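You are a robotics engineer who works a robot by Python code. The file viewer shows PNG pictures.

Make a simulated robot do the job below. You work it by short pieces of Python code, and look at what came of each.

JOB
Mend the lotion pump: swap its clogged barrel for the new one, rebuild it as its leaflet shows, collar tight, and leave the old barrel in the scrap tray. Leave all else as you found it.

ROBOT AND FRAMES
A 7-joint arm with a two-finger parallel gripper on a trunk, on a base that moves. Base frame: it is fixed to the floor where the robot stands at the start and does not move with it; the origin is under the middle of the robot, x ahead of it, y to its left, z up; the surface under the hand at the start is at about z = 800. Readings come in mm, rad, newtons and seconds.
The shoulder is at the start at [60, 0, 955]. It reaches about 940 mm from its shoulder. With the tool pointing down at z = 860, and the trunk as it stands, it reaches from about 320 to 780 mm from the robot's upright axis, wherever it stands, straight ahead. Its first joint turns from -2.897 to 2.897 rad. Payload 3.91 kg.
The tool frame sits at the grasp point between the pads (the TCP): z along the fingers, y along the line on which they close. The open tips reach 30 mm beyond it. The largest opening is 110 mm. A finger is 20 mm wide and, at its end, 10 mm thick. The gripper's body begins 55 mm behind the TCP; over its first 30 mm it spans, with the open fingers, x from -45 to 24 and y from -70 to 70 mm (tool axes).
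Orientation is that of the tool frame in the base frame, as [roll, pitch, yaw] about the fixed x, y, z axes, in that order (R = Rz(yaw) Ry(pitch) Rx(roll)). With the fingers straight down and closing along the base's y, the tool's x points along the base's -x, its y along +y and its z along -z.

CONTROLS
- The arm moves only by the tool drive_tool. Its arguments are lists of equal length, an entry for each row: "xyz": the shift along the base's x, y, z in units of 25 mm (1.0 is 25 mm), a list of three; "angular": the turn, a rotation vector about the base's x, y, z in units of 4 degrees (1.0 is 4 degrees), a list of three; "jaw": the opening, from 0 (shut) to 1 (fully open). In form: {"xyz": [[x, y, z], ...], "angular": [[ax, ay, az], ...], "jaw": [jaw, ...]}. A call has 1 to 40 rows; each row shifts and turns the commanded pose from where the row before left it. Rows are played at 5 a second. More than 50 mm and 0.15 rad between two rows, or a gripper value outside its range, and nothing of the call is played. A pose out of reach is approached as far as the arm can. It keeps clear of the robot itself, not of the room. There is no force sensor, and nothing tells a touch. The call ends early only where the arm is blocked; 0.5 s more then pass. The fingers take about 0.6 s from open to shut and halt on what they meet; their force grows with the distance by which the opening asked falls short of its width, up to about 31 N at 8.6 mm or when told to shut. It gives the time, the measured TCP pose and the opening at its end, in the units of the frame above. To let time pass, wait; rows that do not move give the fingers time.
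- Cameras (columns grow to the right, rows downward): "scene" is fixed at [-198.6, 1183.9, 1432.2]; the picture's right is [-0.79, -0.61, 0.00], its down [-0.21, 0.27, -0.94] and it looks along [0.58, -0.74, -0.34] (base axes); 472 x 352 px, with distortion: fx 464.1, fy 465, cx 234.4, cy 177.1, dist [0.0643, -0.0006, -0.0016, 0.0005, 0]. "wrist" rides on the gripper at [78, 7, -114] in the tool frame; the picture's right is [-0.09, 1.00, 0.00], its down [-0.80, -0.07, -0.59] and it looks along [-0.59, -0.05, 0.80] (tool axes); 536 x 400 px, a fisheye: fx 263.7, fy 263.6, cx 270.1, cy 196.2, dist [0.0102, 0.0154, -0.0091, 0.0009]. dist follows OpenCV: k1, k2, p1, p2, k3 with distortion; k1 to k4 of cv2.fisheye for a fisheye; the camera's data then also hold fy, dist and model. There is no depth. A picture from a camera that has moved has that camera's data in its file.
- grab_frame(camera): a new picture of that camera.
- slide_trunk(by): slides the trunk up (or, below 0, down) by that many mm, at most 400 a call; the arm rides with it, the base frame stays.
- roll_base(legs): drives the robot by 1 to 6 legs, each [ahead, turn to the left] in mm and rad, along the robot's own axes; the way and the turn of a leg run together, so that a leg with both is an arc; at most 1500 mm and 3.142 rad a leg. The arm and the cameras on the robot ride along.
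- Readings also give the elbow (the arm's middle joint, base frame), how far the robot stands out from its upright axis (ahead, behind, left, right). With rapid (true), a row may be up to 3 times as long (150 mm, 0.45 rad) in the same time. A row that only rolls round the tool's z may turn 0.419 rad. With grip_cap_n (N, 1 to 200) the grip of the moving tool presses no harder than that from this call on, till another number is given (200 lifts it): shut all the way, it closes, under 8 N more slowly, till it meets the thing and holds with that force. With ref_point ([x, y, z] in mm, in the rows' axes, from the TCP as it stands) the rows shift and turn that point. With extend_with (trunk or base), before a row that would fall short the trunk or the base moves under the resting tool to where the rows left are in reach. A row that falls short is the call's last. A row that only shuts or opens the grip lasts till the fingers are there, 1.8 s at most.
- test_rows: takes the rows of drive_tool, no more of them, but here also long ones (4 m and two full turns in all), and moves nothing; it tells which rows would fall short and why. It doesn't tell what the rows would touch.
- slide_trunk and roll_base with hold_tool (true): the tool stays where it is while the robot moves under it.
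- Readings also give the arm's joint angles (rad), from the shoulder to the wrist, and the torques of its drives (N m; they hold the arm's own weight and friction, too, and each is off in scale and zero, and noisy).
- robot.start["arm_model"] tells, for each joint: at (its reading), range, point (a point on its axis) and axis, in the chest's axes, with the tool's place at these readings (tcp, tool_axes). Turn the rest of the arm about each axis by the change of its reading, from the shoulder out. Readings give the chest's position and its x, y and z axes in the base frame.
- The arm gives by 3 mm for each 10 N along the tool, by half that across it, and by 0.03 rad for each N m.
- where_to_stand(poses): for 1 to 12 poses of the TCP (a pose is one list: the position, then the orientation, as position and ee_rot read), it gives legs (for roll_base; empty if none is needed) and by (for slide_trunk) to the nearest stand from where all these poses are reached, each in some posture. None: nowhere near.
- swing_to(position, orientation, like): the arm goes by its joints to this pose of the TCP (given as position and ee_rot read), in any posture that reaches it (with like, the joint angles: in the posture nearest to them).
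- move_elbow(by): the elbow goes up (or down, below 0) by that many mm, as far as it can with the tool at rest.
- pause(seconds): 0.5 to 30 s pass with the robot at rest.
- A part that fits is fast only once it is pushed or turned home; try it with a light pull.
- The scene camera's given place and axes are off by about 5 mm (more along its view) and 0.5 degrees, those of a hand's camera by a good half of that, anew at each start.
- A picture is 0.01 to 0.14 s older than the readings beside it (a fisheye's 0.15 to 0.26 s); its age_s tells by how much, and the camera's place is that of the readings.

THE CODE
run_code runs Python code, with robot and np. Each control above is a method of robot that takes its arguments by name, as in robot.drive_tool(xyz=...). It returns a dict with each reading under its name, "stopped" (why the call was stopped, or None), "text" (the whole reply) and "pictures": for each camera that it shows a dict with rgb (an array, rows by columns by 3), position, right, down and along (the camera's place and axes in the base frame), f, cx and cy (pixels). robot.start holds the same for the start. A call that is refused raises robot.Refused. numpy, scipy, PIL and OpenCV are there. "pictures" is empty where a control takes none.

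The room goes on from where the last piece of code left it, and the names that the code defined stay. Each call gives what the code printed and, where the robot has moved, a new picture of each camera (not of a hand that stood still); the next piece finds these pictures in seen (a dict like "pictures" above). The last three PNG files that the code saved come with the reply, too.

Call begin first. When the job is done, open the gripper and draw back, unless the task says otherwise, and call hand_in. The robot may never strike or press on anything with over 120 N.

Request:
begin()

```text
The code runs in /workdir/runs/start0.
clock: 0.0
position: [436.3, 34.4, 1128.7]
ee_rot: [3.141, 0.001, -3.141]
grip_width: 110.1
joint angles: [-0.079, -0.031, 0.01, 1.716, 0.0, 1.456, 0.089]
joint torques: [-0.29, -7.05, 0.15, -6.99, 0.1, 0.04, -0.01]
elbow: [87.5, 2.6, 1335.2]
trunk travel left (down, up): [-400.0, 210.0]
robot x, y, heading: [-0.8, -2.0, -0.002]
stands out: [482.0, 250.0, 279.0, 258.0]
chest position: [0.9, -0.2, 955.0]
chest axes: [[1.0, 0.0, 0.0], [0.0, 1.0, -0.0001], [0.0, 0.0001, 1.0]]
at 0 s; pictures: scene, wrist
```

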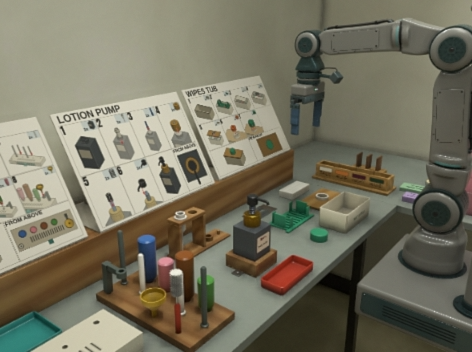

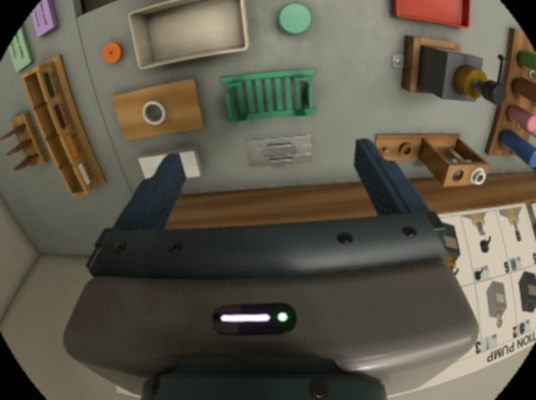

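```python
from PIL import Image
import cv2, json
def save(img,name,scale=3,crop=None):
    a=img
    if crop is not None:
        x0,y0,x1,y1=crop; a=a[y0:y1,x0:x1]
    a=cv2.resize(a,None,fx=scale,fy=scale,interpolation=cv2.INTER_CUBIC)
    Image.fromarray(a).save(name)
for k,v in robot.start.items():
    if k!='pictures': print(k,v)
for k,v in robot.start['pictures'].items():
    print(k,{a:b for a,b in v.items() if a!='rgb'})
save(robot.start['pictures']['scene']['rgb'],'s.png',3)
save(robot.start['pictures']['wrist']['rgb'],'w.png',3)
```

```text
stopped None
text clock: 0.0
position: [436.3, 34.4, 1128.7]
ee_rot: [3.141, 0.001, -3.141]
grip_width: 110.1
joint angles: [-0.079, -0.031, 0.01, 1.716, 0.0, 1.456, 0.089]
joint torques: [-0.29, -7.05, 0.15, -6.99, 0.1, 0.04, -0.01]
elbow: [87.5, 2.6, 1335.2]
trunk travel left (down, up): [-400.0, 210.0]
robot x, y, heading: [-0.8, -2.0, -0.002]
stands out: [482.0, 250.0, 279.0, 258.0]
chest position: [0.9, -0.2, 955.0]
chest axes: [[1.0, 0.0, 0.0], [0.0, 1.0, -0.0001], [0.0, 0.0001, 1.0]]
clock 0.0
position [436.3, 34.4, 1128.7]
ee_rot [3.141, 0.001, -3.141]
grip_width 110.1
joint angles [-0.079, -0.031, 0.01, 1.716, 0.0, 1.456, 0.089]
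joint torques [-0.29, -7.05, 0.15, -6.99, 0.1, 0.04, -0.01]
elbow [87.5, 2.6, 1335.2]
trunk travel left (down, up) [-400.0, 210.0]
robot x, y, heading [-0.8, -2.0, -0.002]
stands out [482.0, 250.0, 279.0, 258.0]
chest position [0.9, -0.2, 955.0]
chest axes [[1.0, 0.0, 0.0], [0.0, 1.0, -0.0001], [0.0, 0.0001, 1.0]]
arm_model {'at': [-0.07854, -0.03072, 0.01082, 1.71618, 0.00017, 1.45613, 0.08936], 'range': [[-2.86234, 2.86234], [-1.46608, 2.05949], [-2.56563, 2.56563], [0.03491, 2.56563], [-2.86234, 2.86234], [-2.00713, 2.00713], [-3.00197, 3.00197]], 'point': [[60.0, -0.1, -159.9], [60.0, -0.1, 0.1], [56.5, -0.4, 114.0], [86.0, 2.3, 381.0], [201.1, 12.7, 405.8], [436.6, 33.7, 378.5], [436.6, 33.7, 308.5]], 'axis': [[0.0, 0.0001, -1.0], [-0.0785, 0.9969, 0.0001], [-0.0307, -0.0025, 0.9995], [-0.0892, 0.996, -0.0002], [0.9895, 0.0886, -0.1144], [-0.0892, 0.996, 0.0], [-0.0001, 0.0, -1.0]], 'slides': [False, False, False, False, False, False, False], 'tcp': [436.6, 33.7, 173.5], 'tool_axes': [[-1.0, 0.0, 0.0001], [0.0, 1.0, 0.0], [-0.0001, 0.0, -1.0]]}
scene {'position': array([-198.6, 1183.9, 1432.2]), 'right': array([-0.7891, -0.6142,  0.    ]), 'down': array([-0.2116,  0.2719, -0.9388]), 'along': array([ 0.5766, -0.7408, -0.3445]), 'f': 464.1, 'cx': 234.4, 'cy': 177.1, 'fy': 465.0, 'dist': array([ 0.0643, -0.0006, -0.0016,  0.0005,  0.    ]), 'model': 'radial', 'age_s': 0.116}
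wrist {'position': array([ 359.6,   40.5, 1242.8]), 'right': array([ 8.700e-02,  9.962e-01, -3.000e-04]), 'down': array([ 0.8013, -0.0698,  0.5943]), 'along': array([ 0.592 , -0.052 , -0.8043]), 'f': 263.7, 'cx': 270.1, 'cy': 196.2, 'fy': 263.6, 'dist': array([ 0.0102,  0.0154, -0.0091,  0.0009]), 'model': 'fisheye', 'age_s': 0.236}
at 0 s; pictures: s.png, w.png
```

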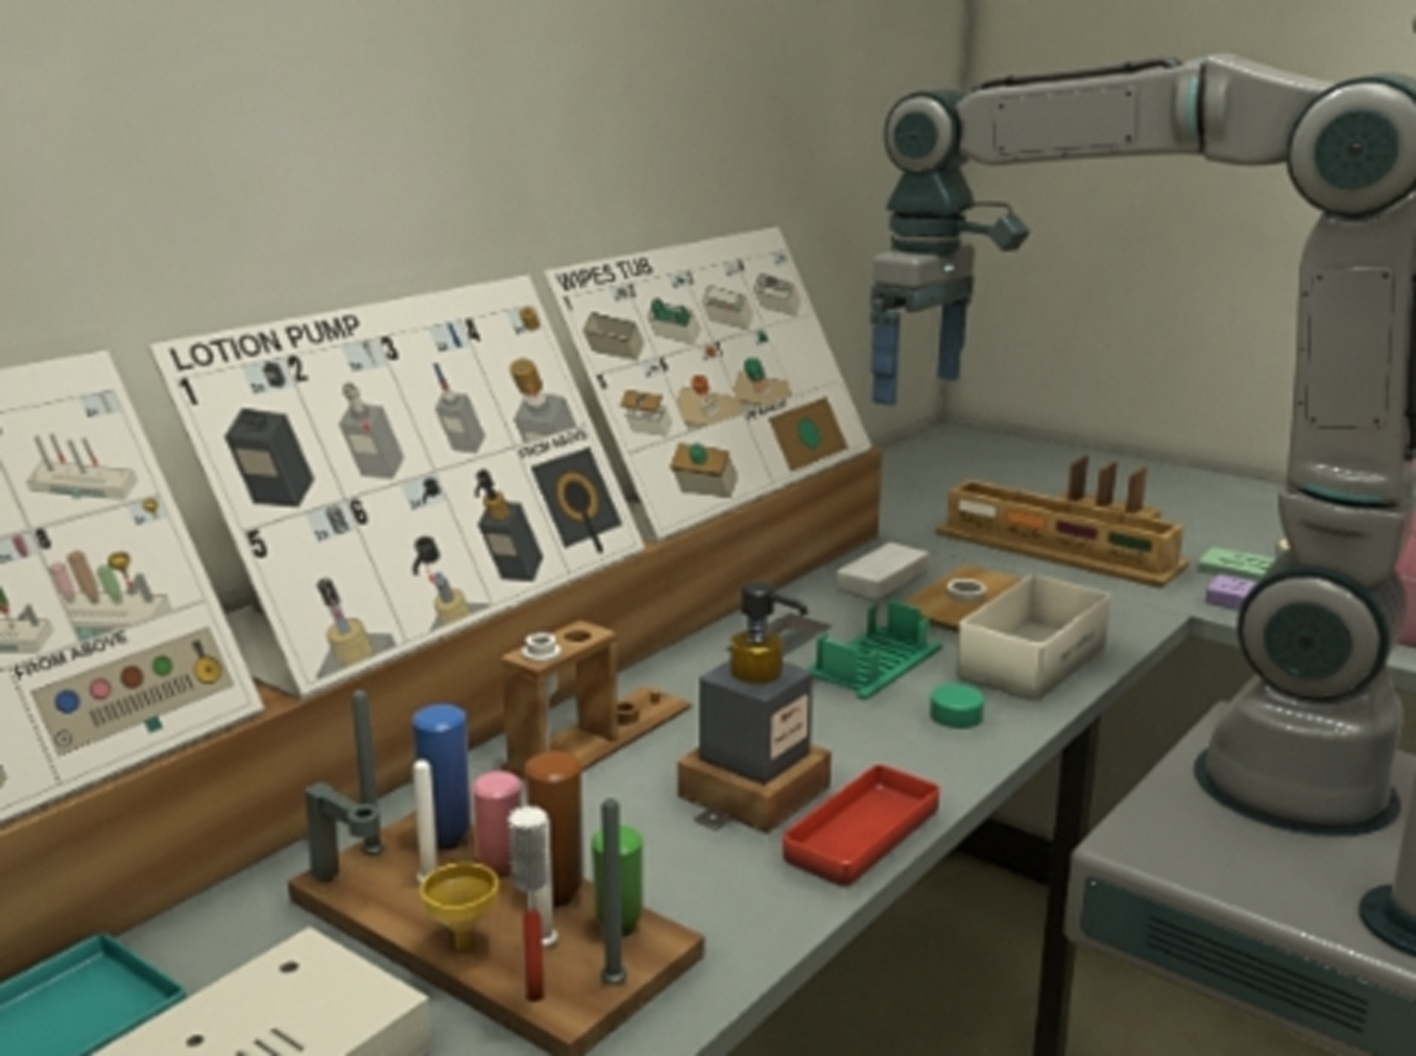

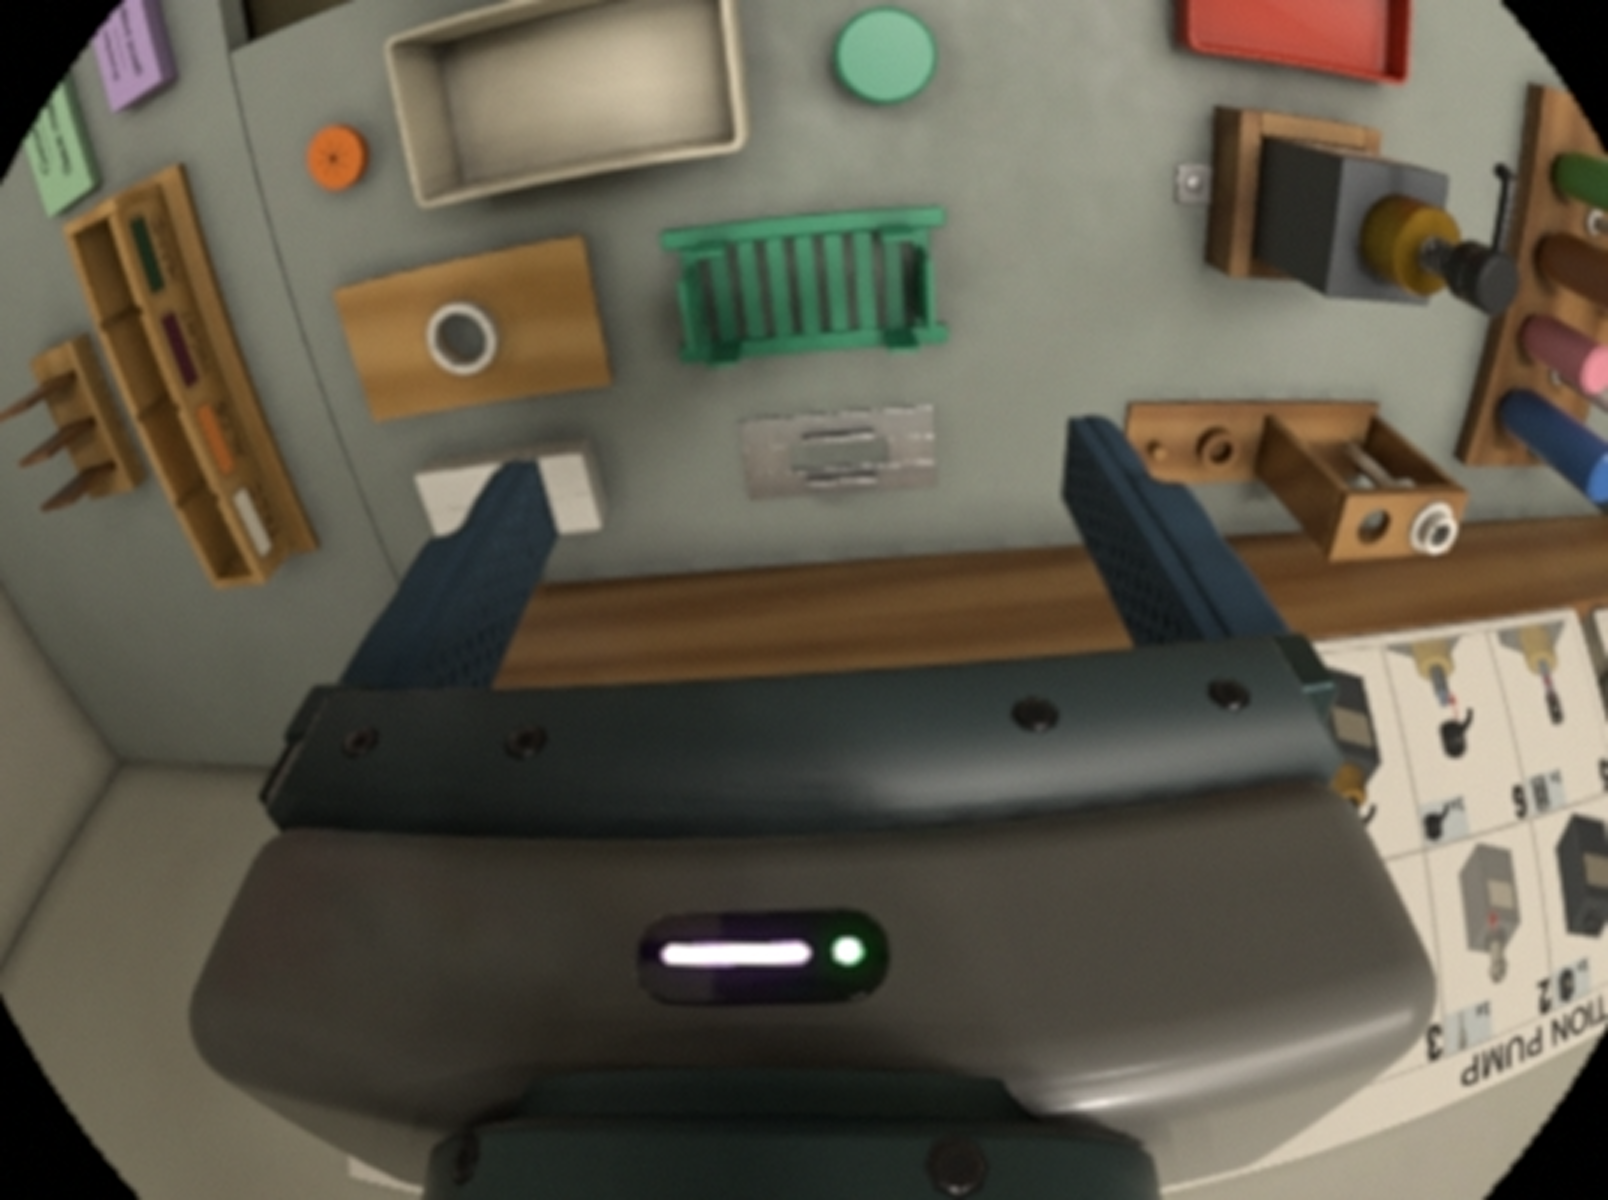

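```python
from scipy.spatial.transform import Rotation as Rot
def K(p): return np.array([[p['f'],0,p['cx']],[0,p.get('fy',p['f']),p['cy']],[0,0,1.]])
def RC(p): return np.array([p['right'],p['down'],p['along']])
def ray(p,u,v):
    pt=np.array([[[u,v]]],float)
    if p['model']=='fisheye': n=cv2.fisheye.undistortPoints(pt,K(p),np.array(p['dist'],float))[0,0]
    else: n=cv2.undistortPoints(pt,K(p),np.array(p['dist'],float))[0,0]
    d=RC(p).T@np.array([n[0],n[1],1.]); return np.array(p['position'],float),d/np.linalg.norm(d)
def onz(p,u,v,z):
    o,d=ray(p,u,v); return o+d*(z-o[2])/d[2]
def proj(p,X):
    X=np.atleast_2d(np.array(X,float)); c=(X-np.array(p['position']))@RC(p).T
    if p['model']=='fisheye':
        r=np.hypot(c[:,0],c[:,1]); th=np.arctan2(r,c[:,2]); k=p['dist']
        td=th*(1+k[0]*th**2+k[1]*th**4+k[2]*th**6+k[3]*th**8)
        s=td/np.maximum(r,1e-9)
        return np.stack([p['cx']+p['f']*c[:,0]*s,p['cy']+p['fy']*c[:,1]*s],1)
    return cv2.projectPoints(c,np.zeros(3),np.zeros(3),K(p),np.array(p['dist'],float))[0][:,0]
def tri(obs):
    A=np.zeros((3,3));b=np.zeros(3);rs=[]
    for p,u,v in obs:
        o,d=ray(p,u,v);M=np.eye(3)-np.outer(d,d);A+=M;b+=M@o;rs.append((o,M))
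    X=np.linalg.solve(A,b); return X,[round(float(np.linalg.norm(M@(X-o))),1) for o,M in rs]
S0=robot.start['pictures']['scene'];W0=robot.start['pictures']['wrist']
np.set_printoptions(precision=1,suppress=True)
for n,a,b in [('head top',(758,590),(1492,280)),('newbarrel',(541,640),(1437,530)),('hole2',(577,636),(1374,524)),('green cap',(957,697),(885,54)),('cup',(626,708),(1215,446)),('peg',(655,693),(1155,450)),('ring',(965,586),(461,338))]:
    print(n,tri([(S0,a[0]/3-.33,a[1]/3-.33),(W0,b[0]/3-.33,b[1]/3-.33)]))
for n,a in [('leaf tl',(152,343)),('leaf bl',(300,697)),('leaf br',(645,547)),('leaf tr',(530,277))]:
    o,d=ray(S0,a[0]/3,a[1]/3)
    print(n,[o+d*(x-o[0])/d[0] for x in (600,650,700,750)])
```

```text
head top (array([419. , 313.6, 988.2]), [3.1, 3.1])
newbarrel (array([589.1, 397.5, 923.3]), [5.0, 5.0])
hole2 (array([589.1, 353. , 911.9]), [4.2, 4.2])
green cap (array([349.2,  79.2, 819.7]), [2.7, 2.7])
cup (array([588.6, 287.4, 813.1]), [5.3, 5.3])
peg (array([589.9, 243.6, 811.9]), [4.4, 4.4])
ring (array([ 473.4, -172.2,  822. ]), [3.2, 3.2])
leaf tl [array([ 600. ,  715.1, 1240.5]), array([ 650. ,  685.7, 1228.5]), array([ 700. ,  656.4, 1216.4]), array([ 750. ,  627. , 1204.4])]
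leaf bl [array([600. , 638.7, 965.1]), array([650. , 604.6, 935.9]), array([700. , 570.4, 906.6]), array([750. , 536.3, 877.4])]
leaf br [array([600. , 247.4, 965.2]), array([650. , 188.7, 936. ]), array([700. , 130.1, 906.7]), array([750. ,  71.5, 877.5])]
leaf tr [array([ 600. ,  384. , 1237.2]), array([ 650. ,  333.9, 1225. ]), array([ 700. ,  283.8, 1212.8]), array([ 750. ,  233.7, 1200.6])]
at 0 s; pictures: none, as the robot has not moved
```

```python
st={'r':robot.start}
def Rm(e): return Rot.from_euler('xyz',e).as_matrix()
RD=np.diag([-1.,1,-1])
def Rz(deg): return Rot.from_euler('z',deg,degrees=True).as_matrix()
def Ry(deg): return Rot.from_euler('y',deg,degrees=True).as_matrix()
def Rx(deg): return Rot.from_euler('x',deg,degrees=True).as_matrix()
cmd={'p':np.array(robot.start['position'],float),'R':Rm(robot.start['ee_rot']),'j':1.0}
def meas():
    r=st['r']; return np.array(r['position'],float),Rm(r['ee_rot'])
def show(r=None):
    r=r or st['r']
    print('t',r['clock'],'pos',r['position'],'rot',r['ee_rot'],'w',r['grip_width'],'stop',r['stopped'])
    print('  q',r['joint angles'],'tau',r['joint torques'])
def rows(p,R,j,step,astep,p0=None,R0=None):
    p0=cmd['p'] if p0 is None else p0; R0=cmd['R'] if R0 is None else R0
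    d=np.array(p,float)-p0; rv=Rot.from_matrix(R@R0.T).as_rotvec()
    n=int(max(1,np.ceil(np.linalg.norm(d)/step),np.ceil(np.degrees(np.linalg.norm(rv))/astep)))
    return [list(d/n/25)]*n,[list(np.degrees(rv)/n/4)]*n,[j]*n
def go(p=None,R=None,j=None,step=25,astep=6,quiet=False,**kw):
    p=cmd['p'].copy() if p is None else np.array(p,float); R=cmd['R'] if R is None else R; j=cmd['j'] if j is None else j
    x,a,jj=rows(p,R,j,step,astep)
    for i in range(0,len(x),40):
        r=robot.drive_tool(xyz=x[i:i+40],angular=a[i:i+40],jaw=jj[i:i+40],**kw); st['r']=r
        if r['stopped']:
            print('STOPPED',r['text']); cmd['p'],cmd['R']=meas(); cmd['j']=j; return r
    cmd['p'],cmd['R'],cmd['j']=p,R,j
    if not quiet:
        show(); mp,mR=meas(); print('  err',mp-p,np.round(np.degrees(Rot.from_matrix(mR@R.T).as_rotvec()),2))
    return r
def test(p,R):
    x,a,jj=rows(p,R,cmd['j'],45,8); r=robot.test_rows(xyz=x,angular=a,jaw=jj); print(r['text'])
def grab(c='wrist'):
    return robot.grab_frame(camera=c)['pictures'][c]
R1=Ry(-45)@RD
print(R1)
test([640,350,1130],R1)
```

```text
[[-0.7  0.   0.7]
 [ 0.   1.   0. ]
 [-0.7  0.  -0.7]]
every row is in reach
at 0 s; pictures: scene, wrist
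```

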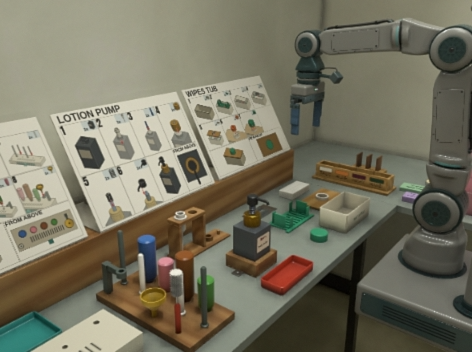

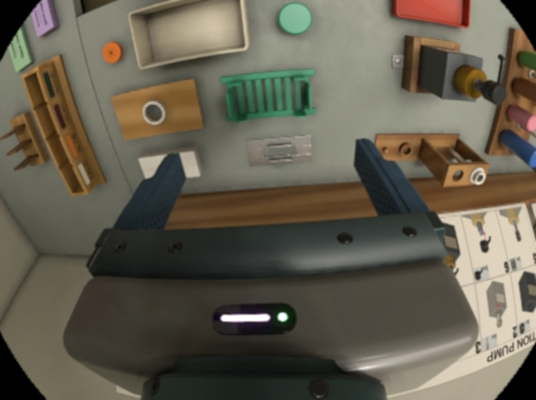

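```python
go([500,200,1190],Ry(-20)@RD)
go([620,350,1170],R1)
P=grab(); L1=P
save(P['rgb'][::-1,::-1].copy(),'w.png',3)
```

```text
t 2.1 pos [499.6, 198.3, 1191.9] rot [3.141, 0.349, 3.136] w 110.1 stop None
  q [-0.298, 0.093, 0.215, 1.433, -0.194, 1.316, 0.536] tau [0.33, -8.48, 0.24, -6.85, 0.03, -0.25, -0.05]
  err [-0.4 -1.7  1.9] [ 0.   0.  -0.3]
t 4.3 pos [621.6, 348.7, 1168.8] rot [3.141, 0.786, 3.141] w 110.1 stop None
  q [-0.578, 0.433, 0.185, 1.169, -0.686, 1.005, 0.939] tau [0.05, -14.15, 0.63, -7.27, -0.31, -0.36, 0.02]
  err [ 1.6 -1.3 -1.2] [ 0. -0. -0.]
at 4 s; pictures: scene, wrist, w.png
```

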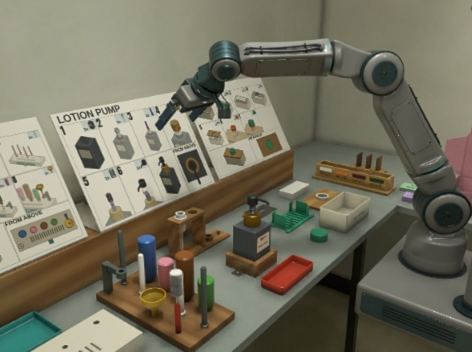

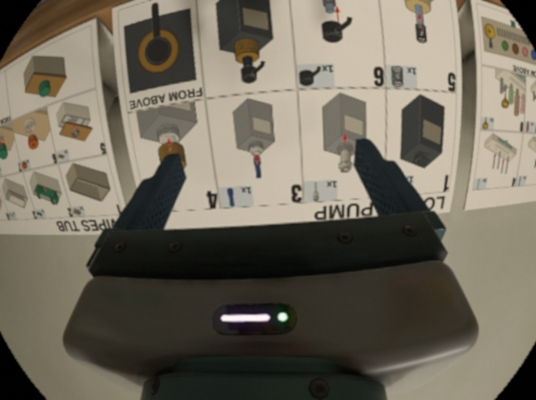

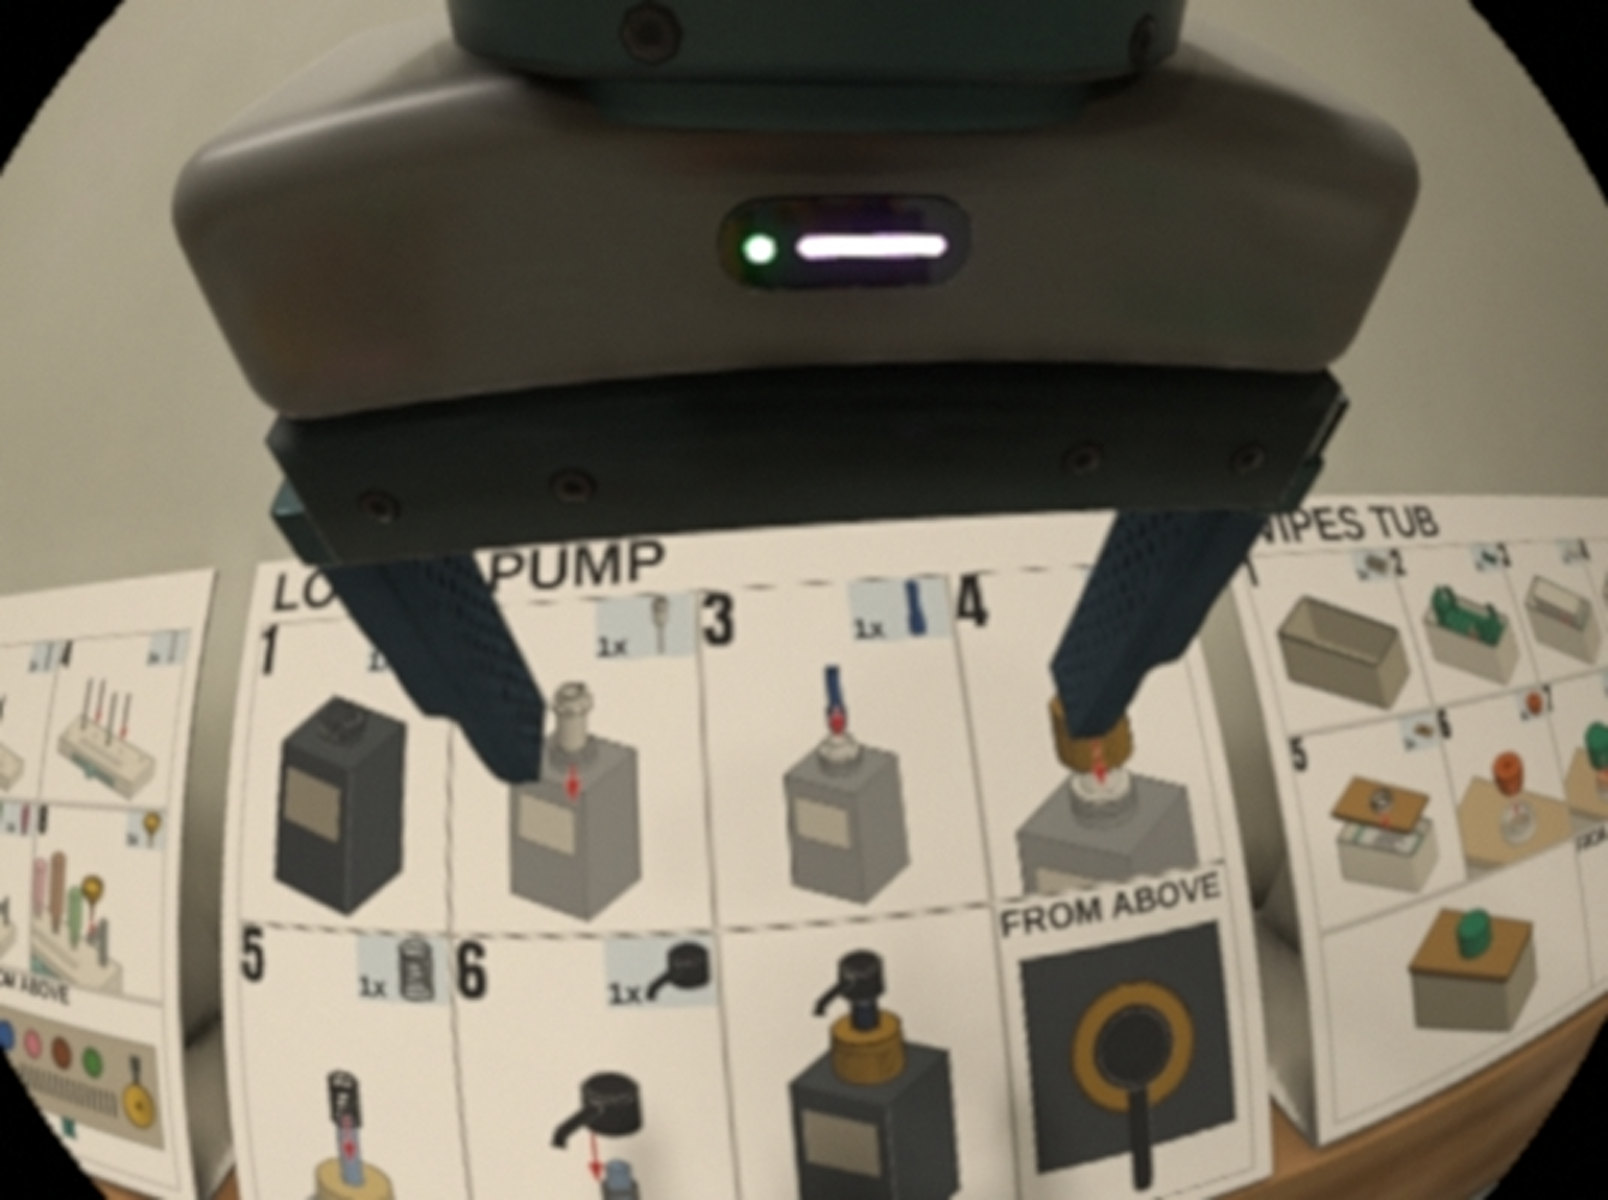

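```python
def rect(p,center,ex,ey,w,h,s=3.0,name=None):
    # orthophoto of the plane through center spanned by ex (right), ey (down); w,h in mm; s px/mm
    xs=(np.arange(int(w*s))-w*s/2)/s; ys=(np.arange(int(h*s))-h*s/2)/s
    gx,gy=np.meshgrid(xs,ys)
    X=np.array(center,float)+gx[...,None]*np.array(ex,float)+gy[...,None]*np.array(ey,float)
    uv=proj(p,X.reshape(-1,3)).reshape(gx.shape+(2,)).astype(np.float32)
    out=cv2.remap(p['rgb'],uv[...,0],uv[...,1],cv2.INTER_CUBIC)
    if name: Image.fromarray(out).save(name)
    return out
go([660,360,1095],Ry(-42)@RD)
L2=grab()
rect(L2,[740,355,1000],[0,-1,0],[-.5,0,-.866],460,230,3.3,'a.png')
go([690,400,1195],Ry(-50)@RD)
L3=grab()
rect(L3,[790,355,1090],[0,-1,0],[-.5,0,-.866],460,230,3.3,'b.png')
go([690,290,1195])
L4=grab()
rect(L4,[790,355,1090],[0,-1,0],[-.5,0,-.866],460,230,3.3,'c.png')
```

```text
t 5.6 pos [661.4, 360.5, 1093.7] rot [-3.141, 0.733, 3.138] w 110.1 stop None
  q [-0.562, 0.571, 0.171, 1.138, -0.675, 0.934, 0.953] tau [0.33, -15.32, 0.61, -7.1, -0.34, -0.33, 0.04]
  err [ 1.4  0.5 -1.3] [-0.   0.  -0.2]
t 7.1 pos [690.5, 400.0, 1193.4] rot [3.137, 0.871, 3.136] w 110.1 stop None
  q [-0.653, 0.761, 0.157, 0.567, -0.705, 1.169, 0.792] tau [-0.29, -16.94, 0.32, -7.53, -0.35, -0.41, -0.01]
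  err [ 0.5  0.  -1.6] [ 0.2  0.1 -0.1]
t 8.6 pos [689.1, 289.1, 1194.4] rot [-3.14, 0.872, -3.141] w 110.1 stop None
  q [-0.459, 0.473, 0.154, 1.066, -0.641, 0.915, 0.784] tau [0.23, -13.81, 0.55, -7.83, -0.27, -0.39, -0.05]
  err [-0.9 -0.9 -0.6] [-0.1  0.  -0. ]
at 9 s; pictures: scene, wrist, a.png, b.png, c.png
```

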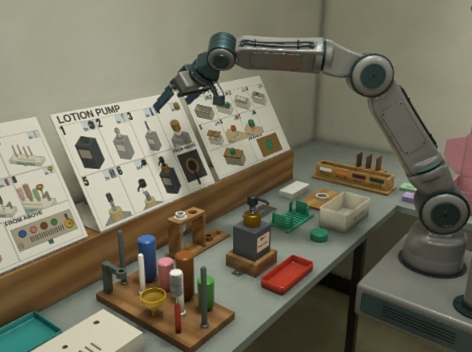

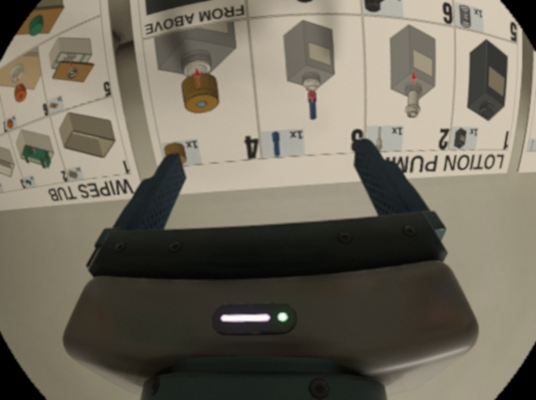

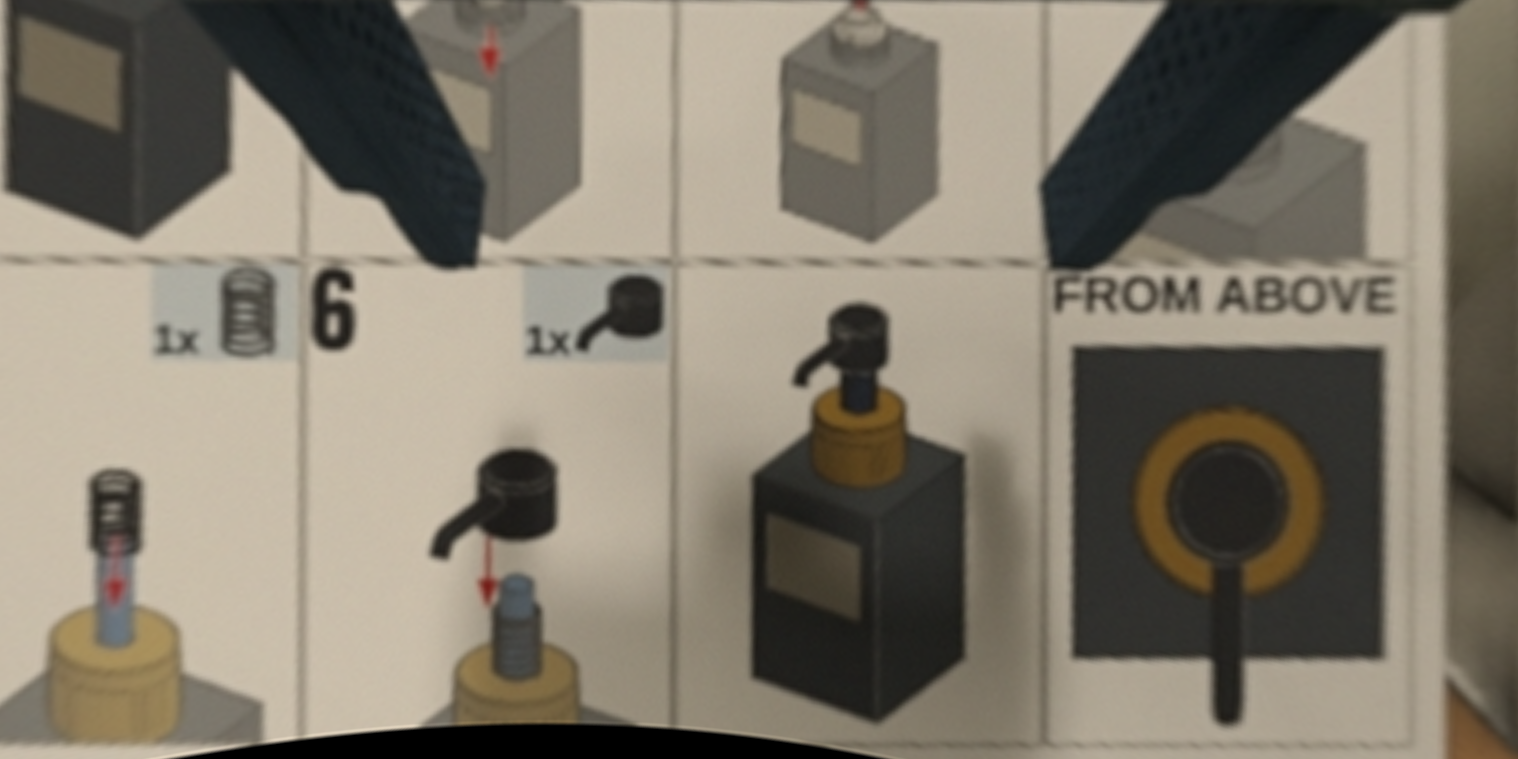

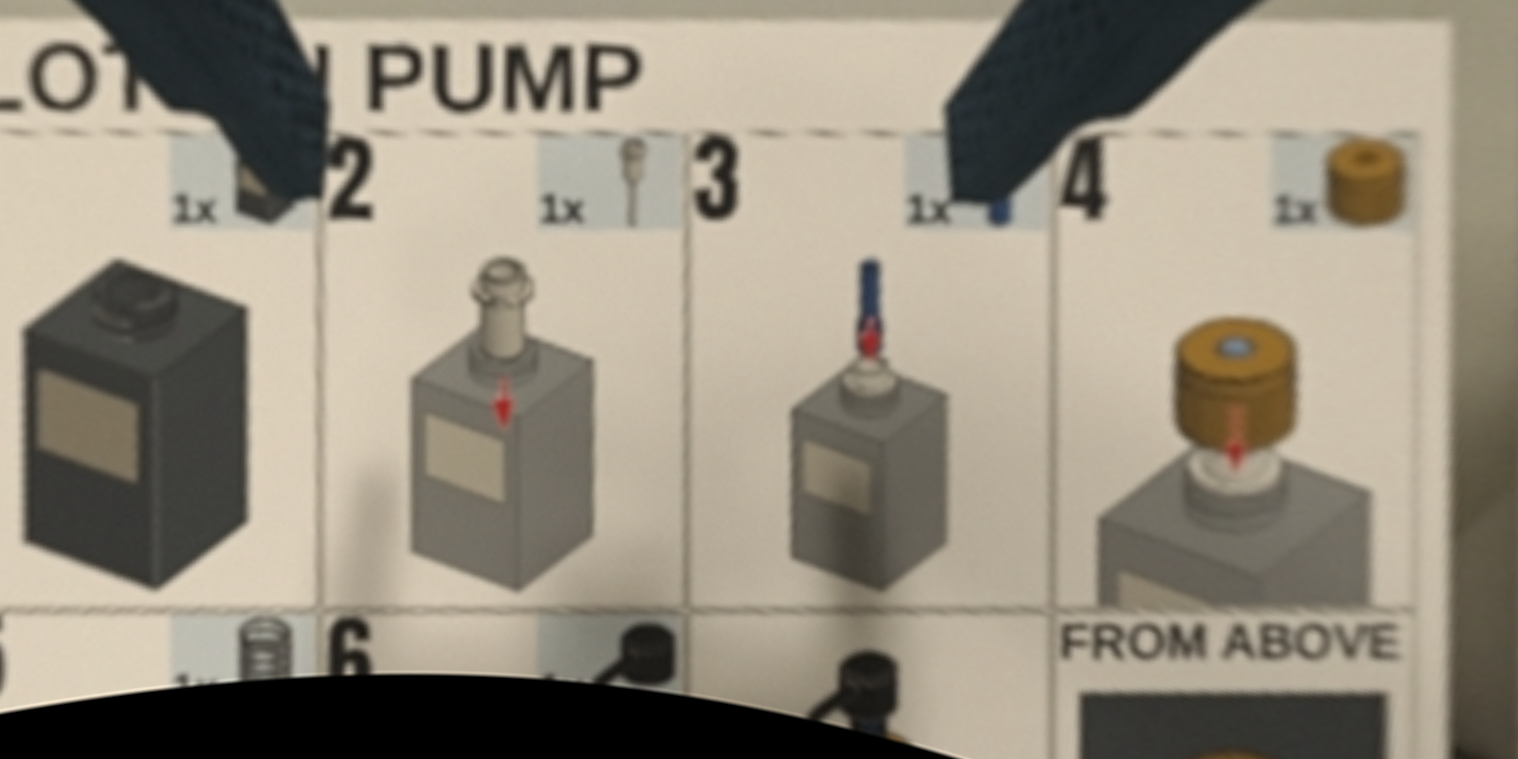

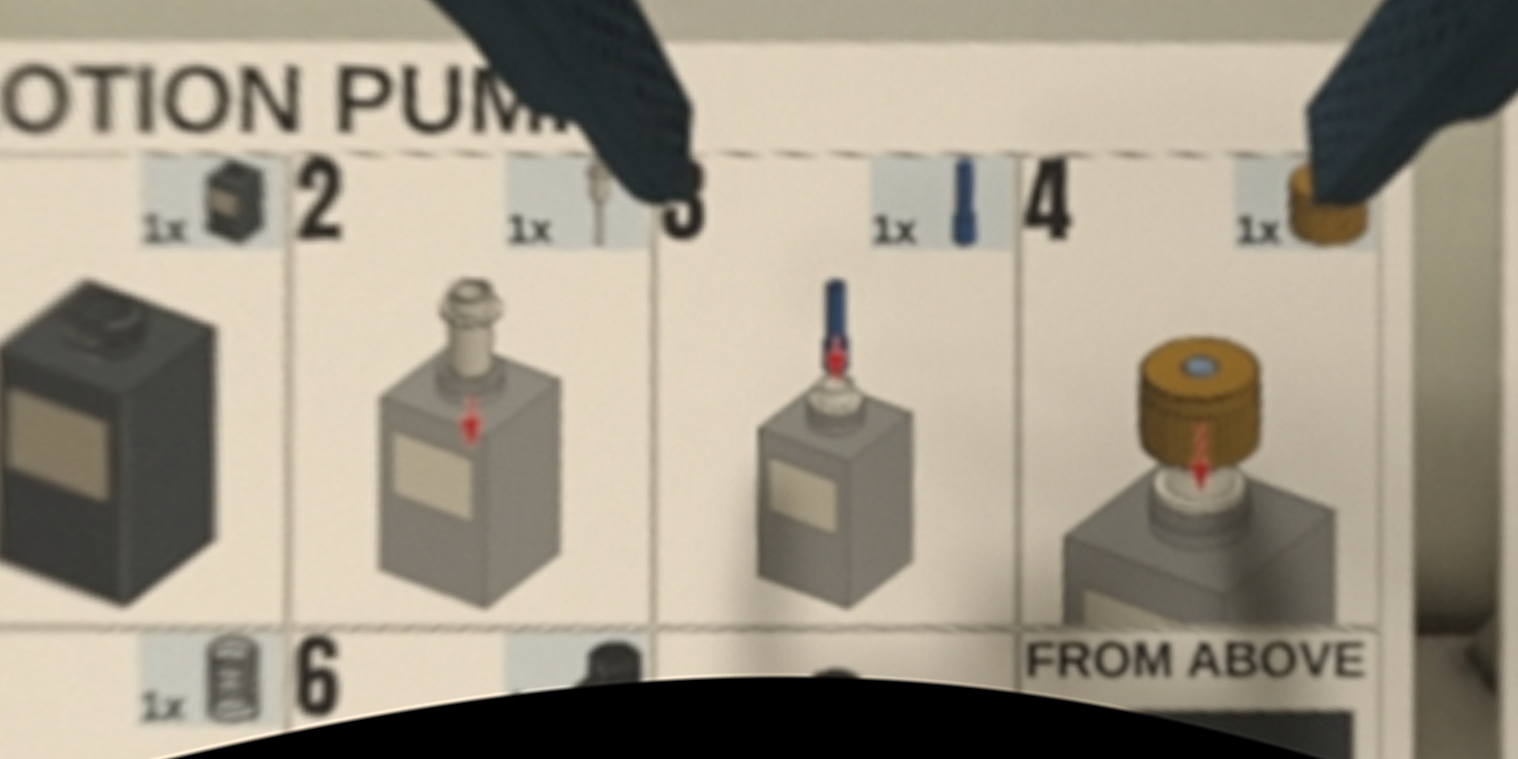

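```python
go([600,330,1150],Ry(-20)@RD,quiet=True)
go([590,330,1030],RD)
A1=grab(); save(A1['rgb'],'a.png',3,(0,0,536,260))
go([560,330,1100],RD,quiet=True)
go([440,313,1090],RD)
A2=grab(); save(A2['rgb'],'b.png',3,(0,0,536,260))
go([360,313,1060],RD)
A3=grab(); save(A3['rgb'],'c.png',3,(0,0,536,260))
```

```text
t 11.8 pos [590.2, 329.6, 1030.0] rot [3.14, 0.001, 3.141] w 110.1 stop None
  q [-0.387, 0.719, 0.363, 0.941, -0.237, 1.517, 0.679] tau [-0.28, -16.69, 1.64, -7.08, 0.04, 0.11, -0.01]
  err [ 0.2 -0.4  0. ] [ 0.1 -0.1 -0. ]
t 14.4 pos [442.4, 312.3, 1090.0] rot [-3.141, 0.004, 3.14] w 110.1 stop None
  q [-0.384, 0.298, 0.401, 1.44, -0.119, 1.424, 0.787] tau [0.0, -11.12, 1.19, -7.2, 0.15, 0.11, -0.08]
  err [ 2.4 -0.7  0. ] [-0.  -0.2 -0.1]
t 15.7 pos [361.5, 313.7, 1060.6] rot [-3.141, 0.004, -3.141] w 110.1 stop None
  q [-0.421, 0.143, 0.435, 1.719, -0.066, 1.29, 0.869] tau [0.28, -8.48, 0.52, -7.13, 0.16, 0.12, -0.01]
  err [1.5 0.7 0.6] [-0.  -0.2  0. ]
at 16 s; pictures: scene, wrist, a.png, b.png, c.png
```

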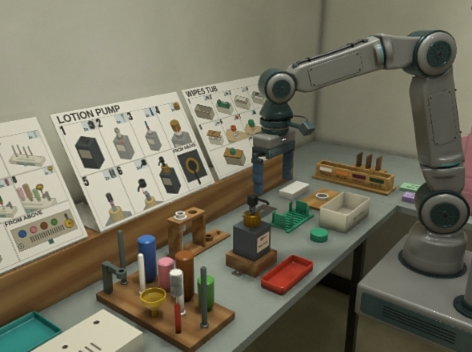

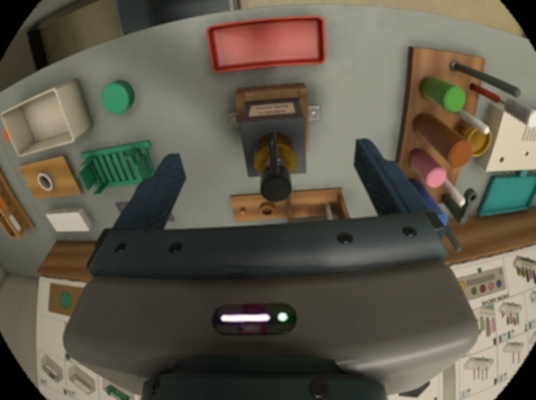

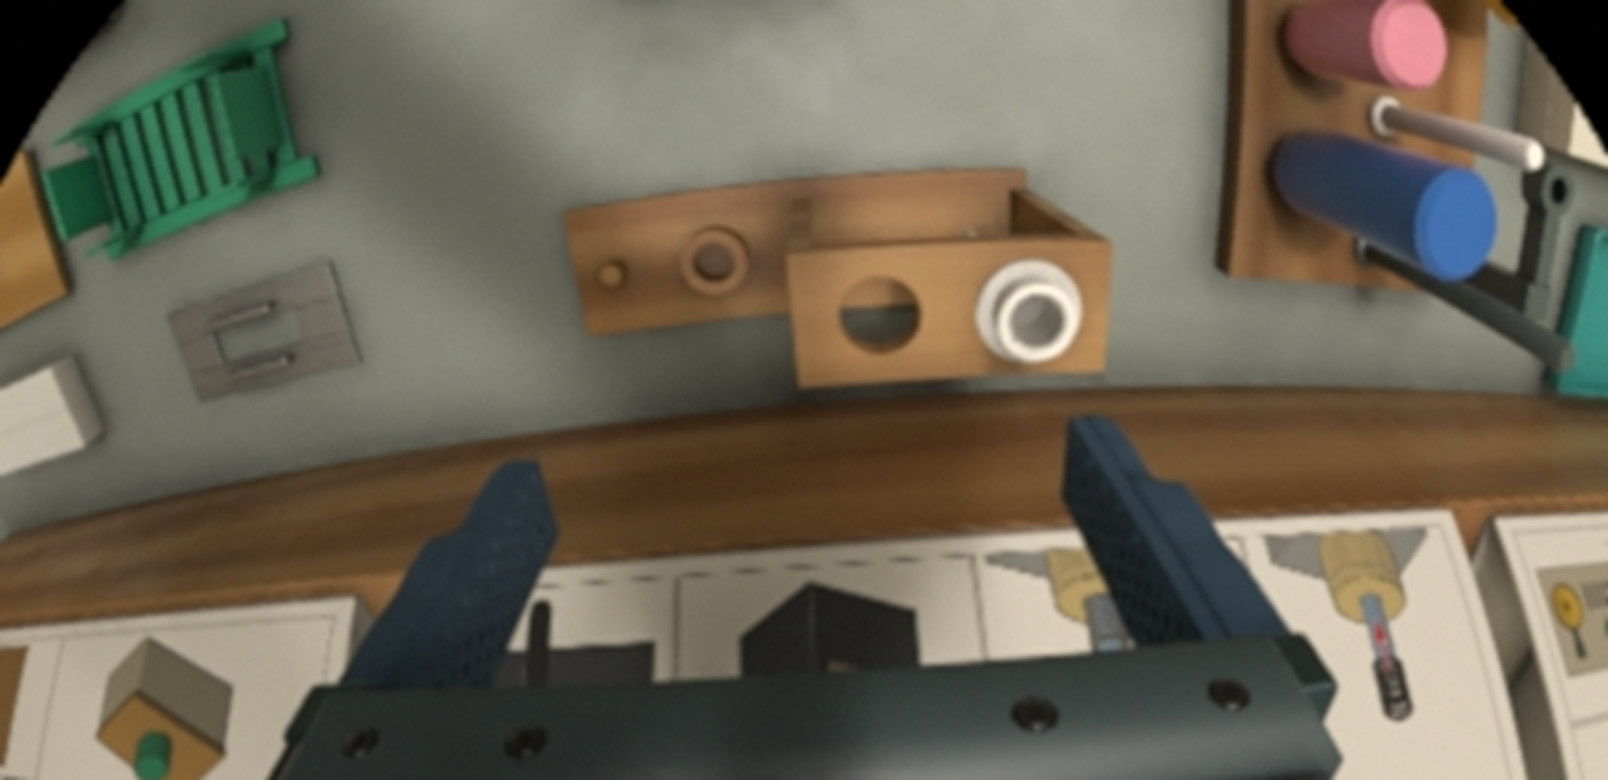

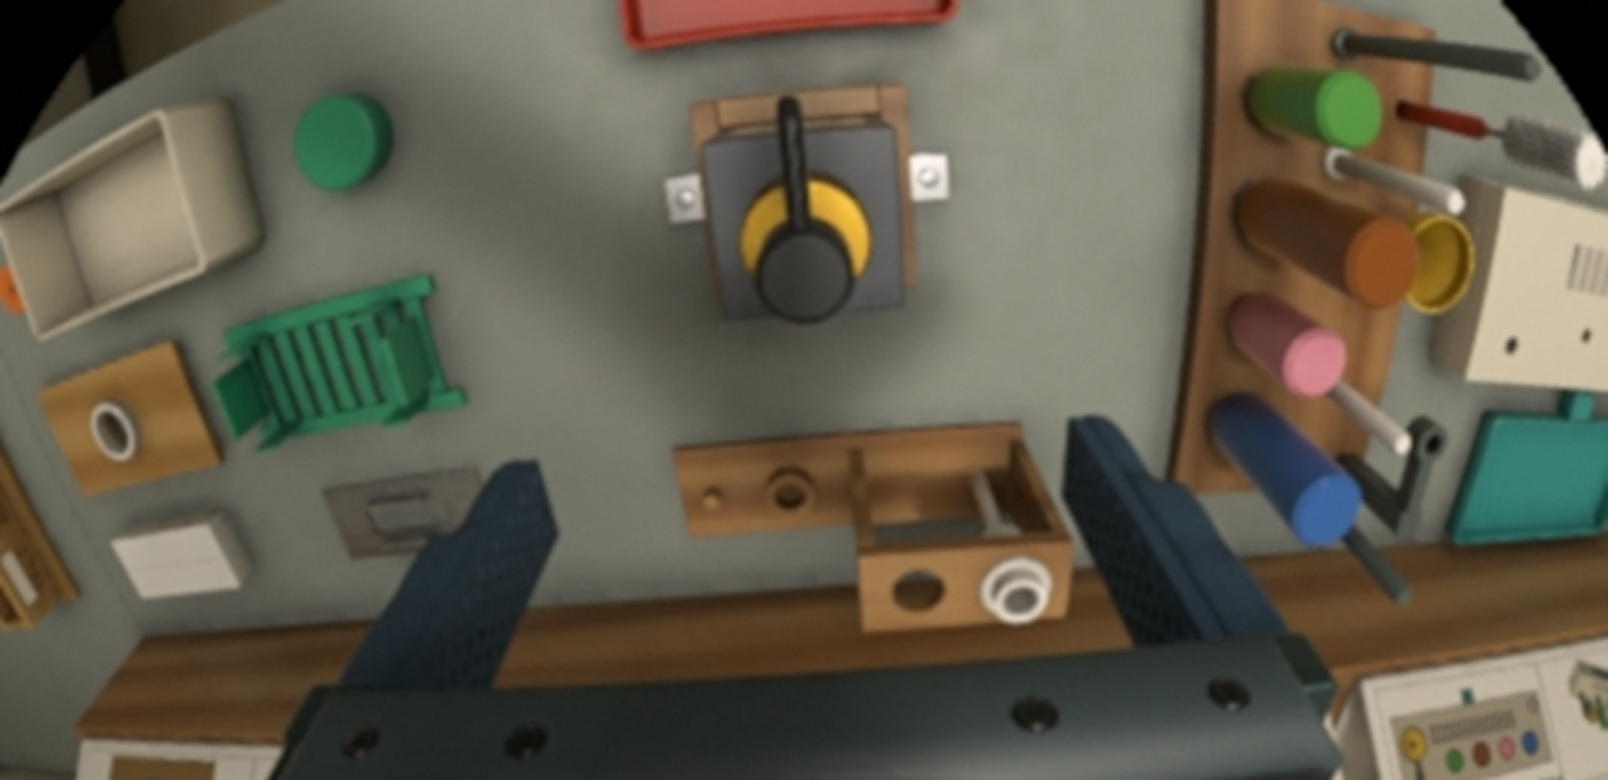

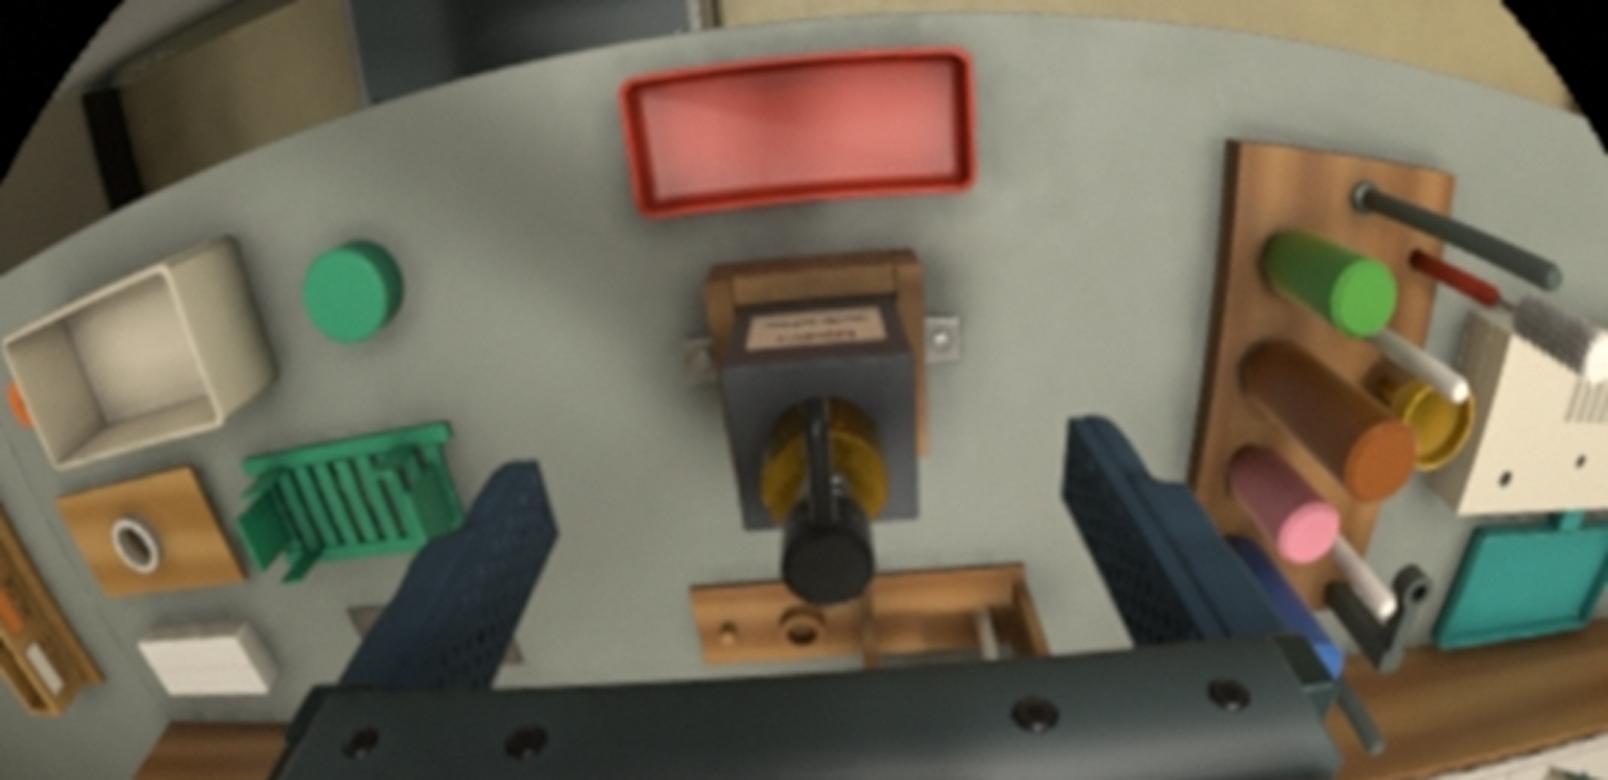

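```python
V=[]
def view(tag=''):
    r=robot.grab_frame(camera='wrist'); p=r['pictures']['wrist']
    rr=r if 'position' in r else st['r']
    p['tp']=np.array(rr['position'],float); p['tR']=Rm(rr['ee_rot']); p['cp']=cmd['p'].copy(); p['cR']=cmd['R'].copy(); p['tag']=tag; p['w']=rr['grip_width']; p['q']=rr.get('joint angles')
    V.append(p); return p
C=np.array([419,313.])
for yaw,off,z in [(0,-20,1060),(-45,-25,1060),(-90,-25,1060),(-90,10,1100),(-30,10,1120),(45,-25,1060),(90,-25,1060),(135,-25,1060),(180,-25,1060),(180,10,1100),(100,10,1110)]:
    d=Rz(yaw)@np.array([off,0,0])
    go([C[0]+d[0],C[1]+d[1],z],Rz(yaw)@RD,quiet=True,astep=8)
    robot.pause(seconds=0.5)
    p=view(f'yaw{yaw}')
    print(yaw,p['tp']-p['cp'],p['tR'].T@(p['position']-p['tp']),np.round(np.degrees(Rot.from_matrix(p['tR']@p['cR'].T).as_rotvec()),2),p['q'])
def sheet(ps,name,cols=3,scale=1.0,crop=(0,0,536,260)):
    ims=[cv2.resize(p['rgb'][crop[1]:crop[3],crop[0]:crop[2]],None,fx=scale,fy=scale,interpolation=cv2.INTER_CUBIC) for p in ps]
    while len(ims)%cols: ims.append(np.zeros_like(ims[0]))
    Image.fromarray(np.vstack([np.hstack(ims[i:i+cols]) for i in range(0,len(ims),cols)])).save(name)
sheet(V,'a.png')
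```

```text
0 [-0.8 -0.7  0.1] [  77.6    6.8 -114. ] [-0.1 -0.2 -0.1] [-0.401, 0.218, 0.414, 1.63, -0.091, 1.312, 0.829]
-45 [ 1.  -0.4  0.4] [  77.1    6.9 -112.4] [-0.3  0.1  0.2] [-0.513, 0.253, 0.316, 1.576, -0.082, 1.33, 1.625]
-90 [ 1.3 -0.8 -0.4] [  79.     6.3 -114. ] [ 0.1  0.1 -0.3] [-0.599, 0.291, 0.197, 1.515, -0.056, 1.339, 2.374]
-90 [-0.7 -0.7 -0.3] [  78.3    8.1 -113.8] [ 0.2 -0.  -0.1] [-0.552, 0.215, 0.182, 1.504, -0.037, 1.424, 2.302]
-30 [0.  0.6 0.2] [  76.8    6.8 -113.9] [-0.   0.1  0.3] [-0.463, 0.25, 0.298, 1.408, -0.072, 1.494, 1.276]
45 [-0.  -0.7 -0.5] [  77.5    5.6 -113.6] [0.1 0.  0. ] [-0.33, 0.192, 0.443, 1.667, -0.084, 1.304, 0.002]
90 [ 0.3 -0.8  0.7] [  78.2    5.9 -112.2] [-0.1  0.1 -0.1] [-0.19, 0.232, 0.581, 1.635, -0.131, 1.316, -0.777]
135 [ 1.5 -0.6  0.1] [  77.9    7.3 -113.7] [-0.1 -0.1  0. ] [-0.12, 0.304, 0.691, 1.569, -0.197, 1.34, -1.525]
180 [ 1.  -1.3 -1.3] [  77.7    6.6 -114. ] [-0.1 -0.2  0.3] [-0.072, 0.386, 0.829, 1.51, -0.29, 1.374, -2.224]
180 [-3.6 -2.3 -0.4] [  81.     7.  -112.4] [-0.  -0.2 -0. ] [-0.054, 0.284, 0.86, 1.517, -0.22, 1.44, -2.218]
100 [-0.7 -1.9 -0.1] [  77.8    6.9 -112.4] [-0.2 -0.1  0.1] [-0.258, 0.284, 0.618, 1.433, -0.164, 1.477, -0.874]
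at 38 s; pictures: scene, wrist, a.png
```

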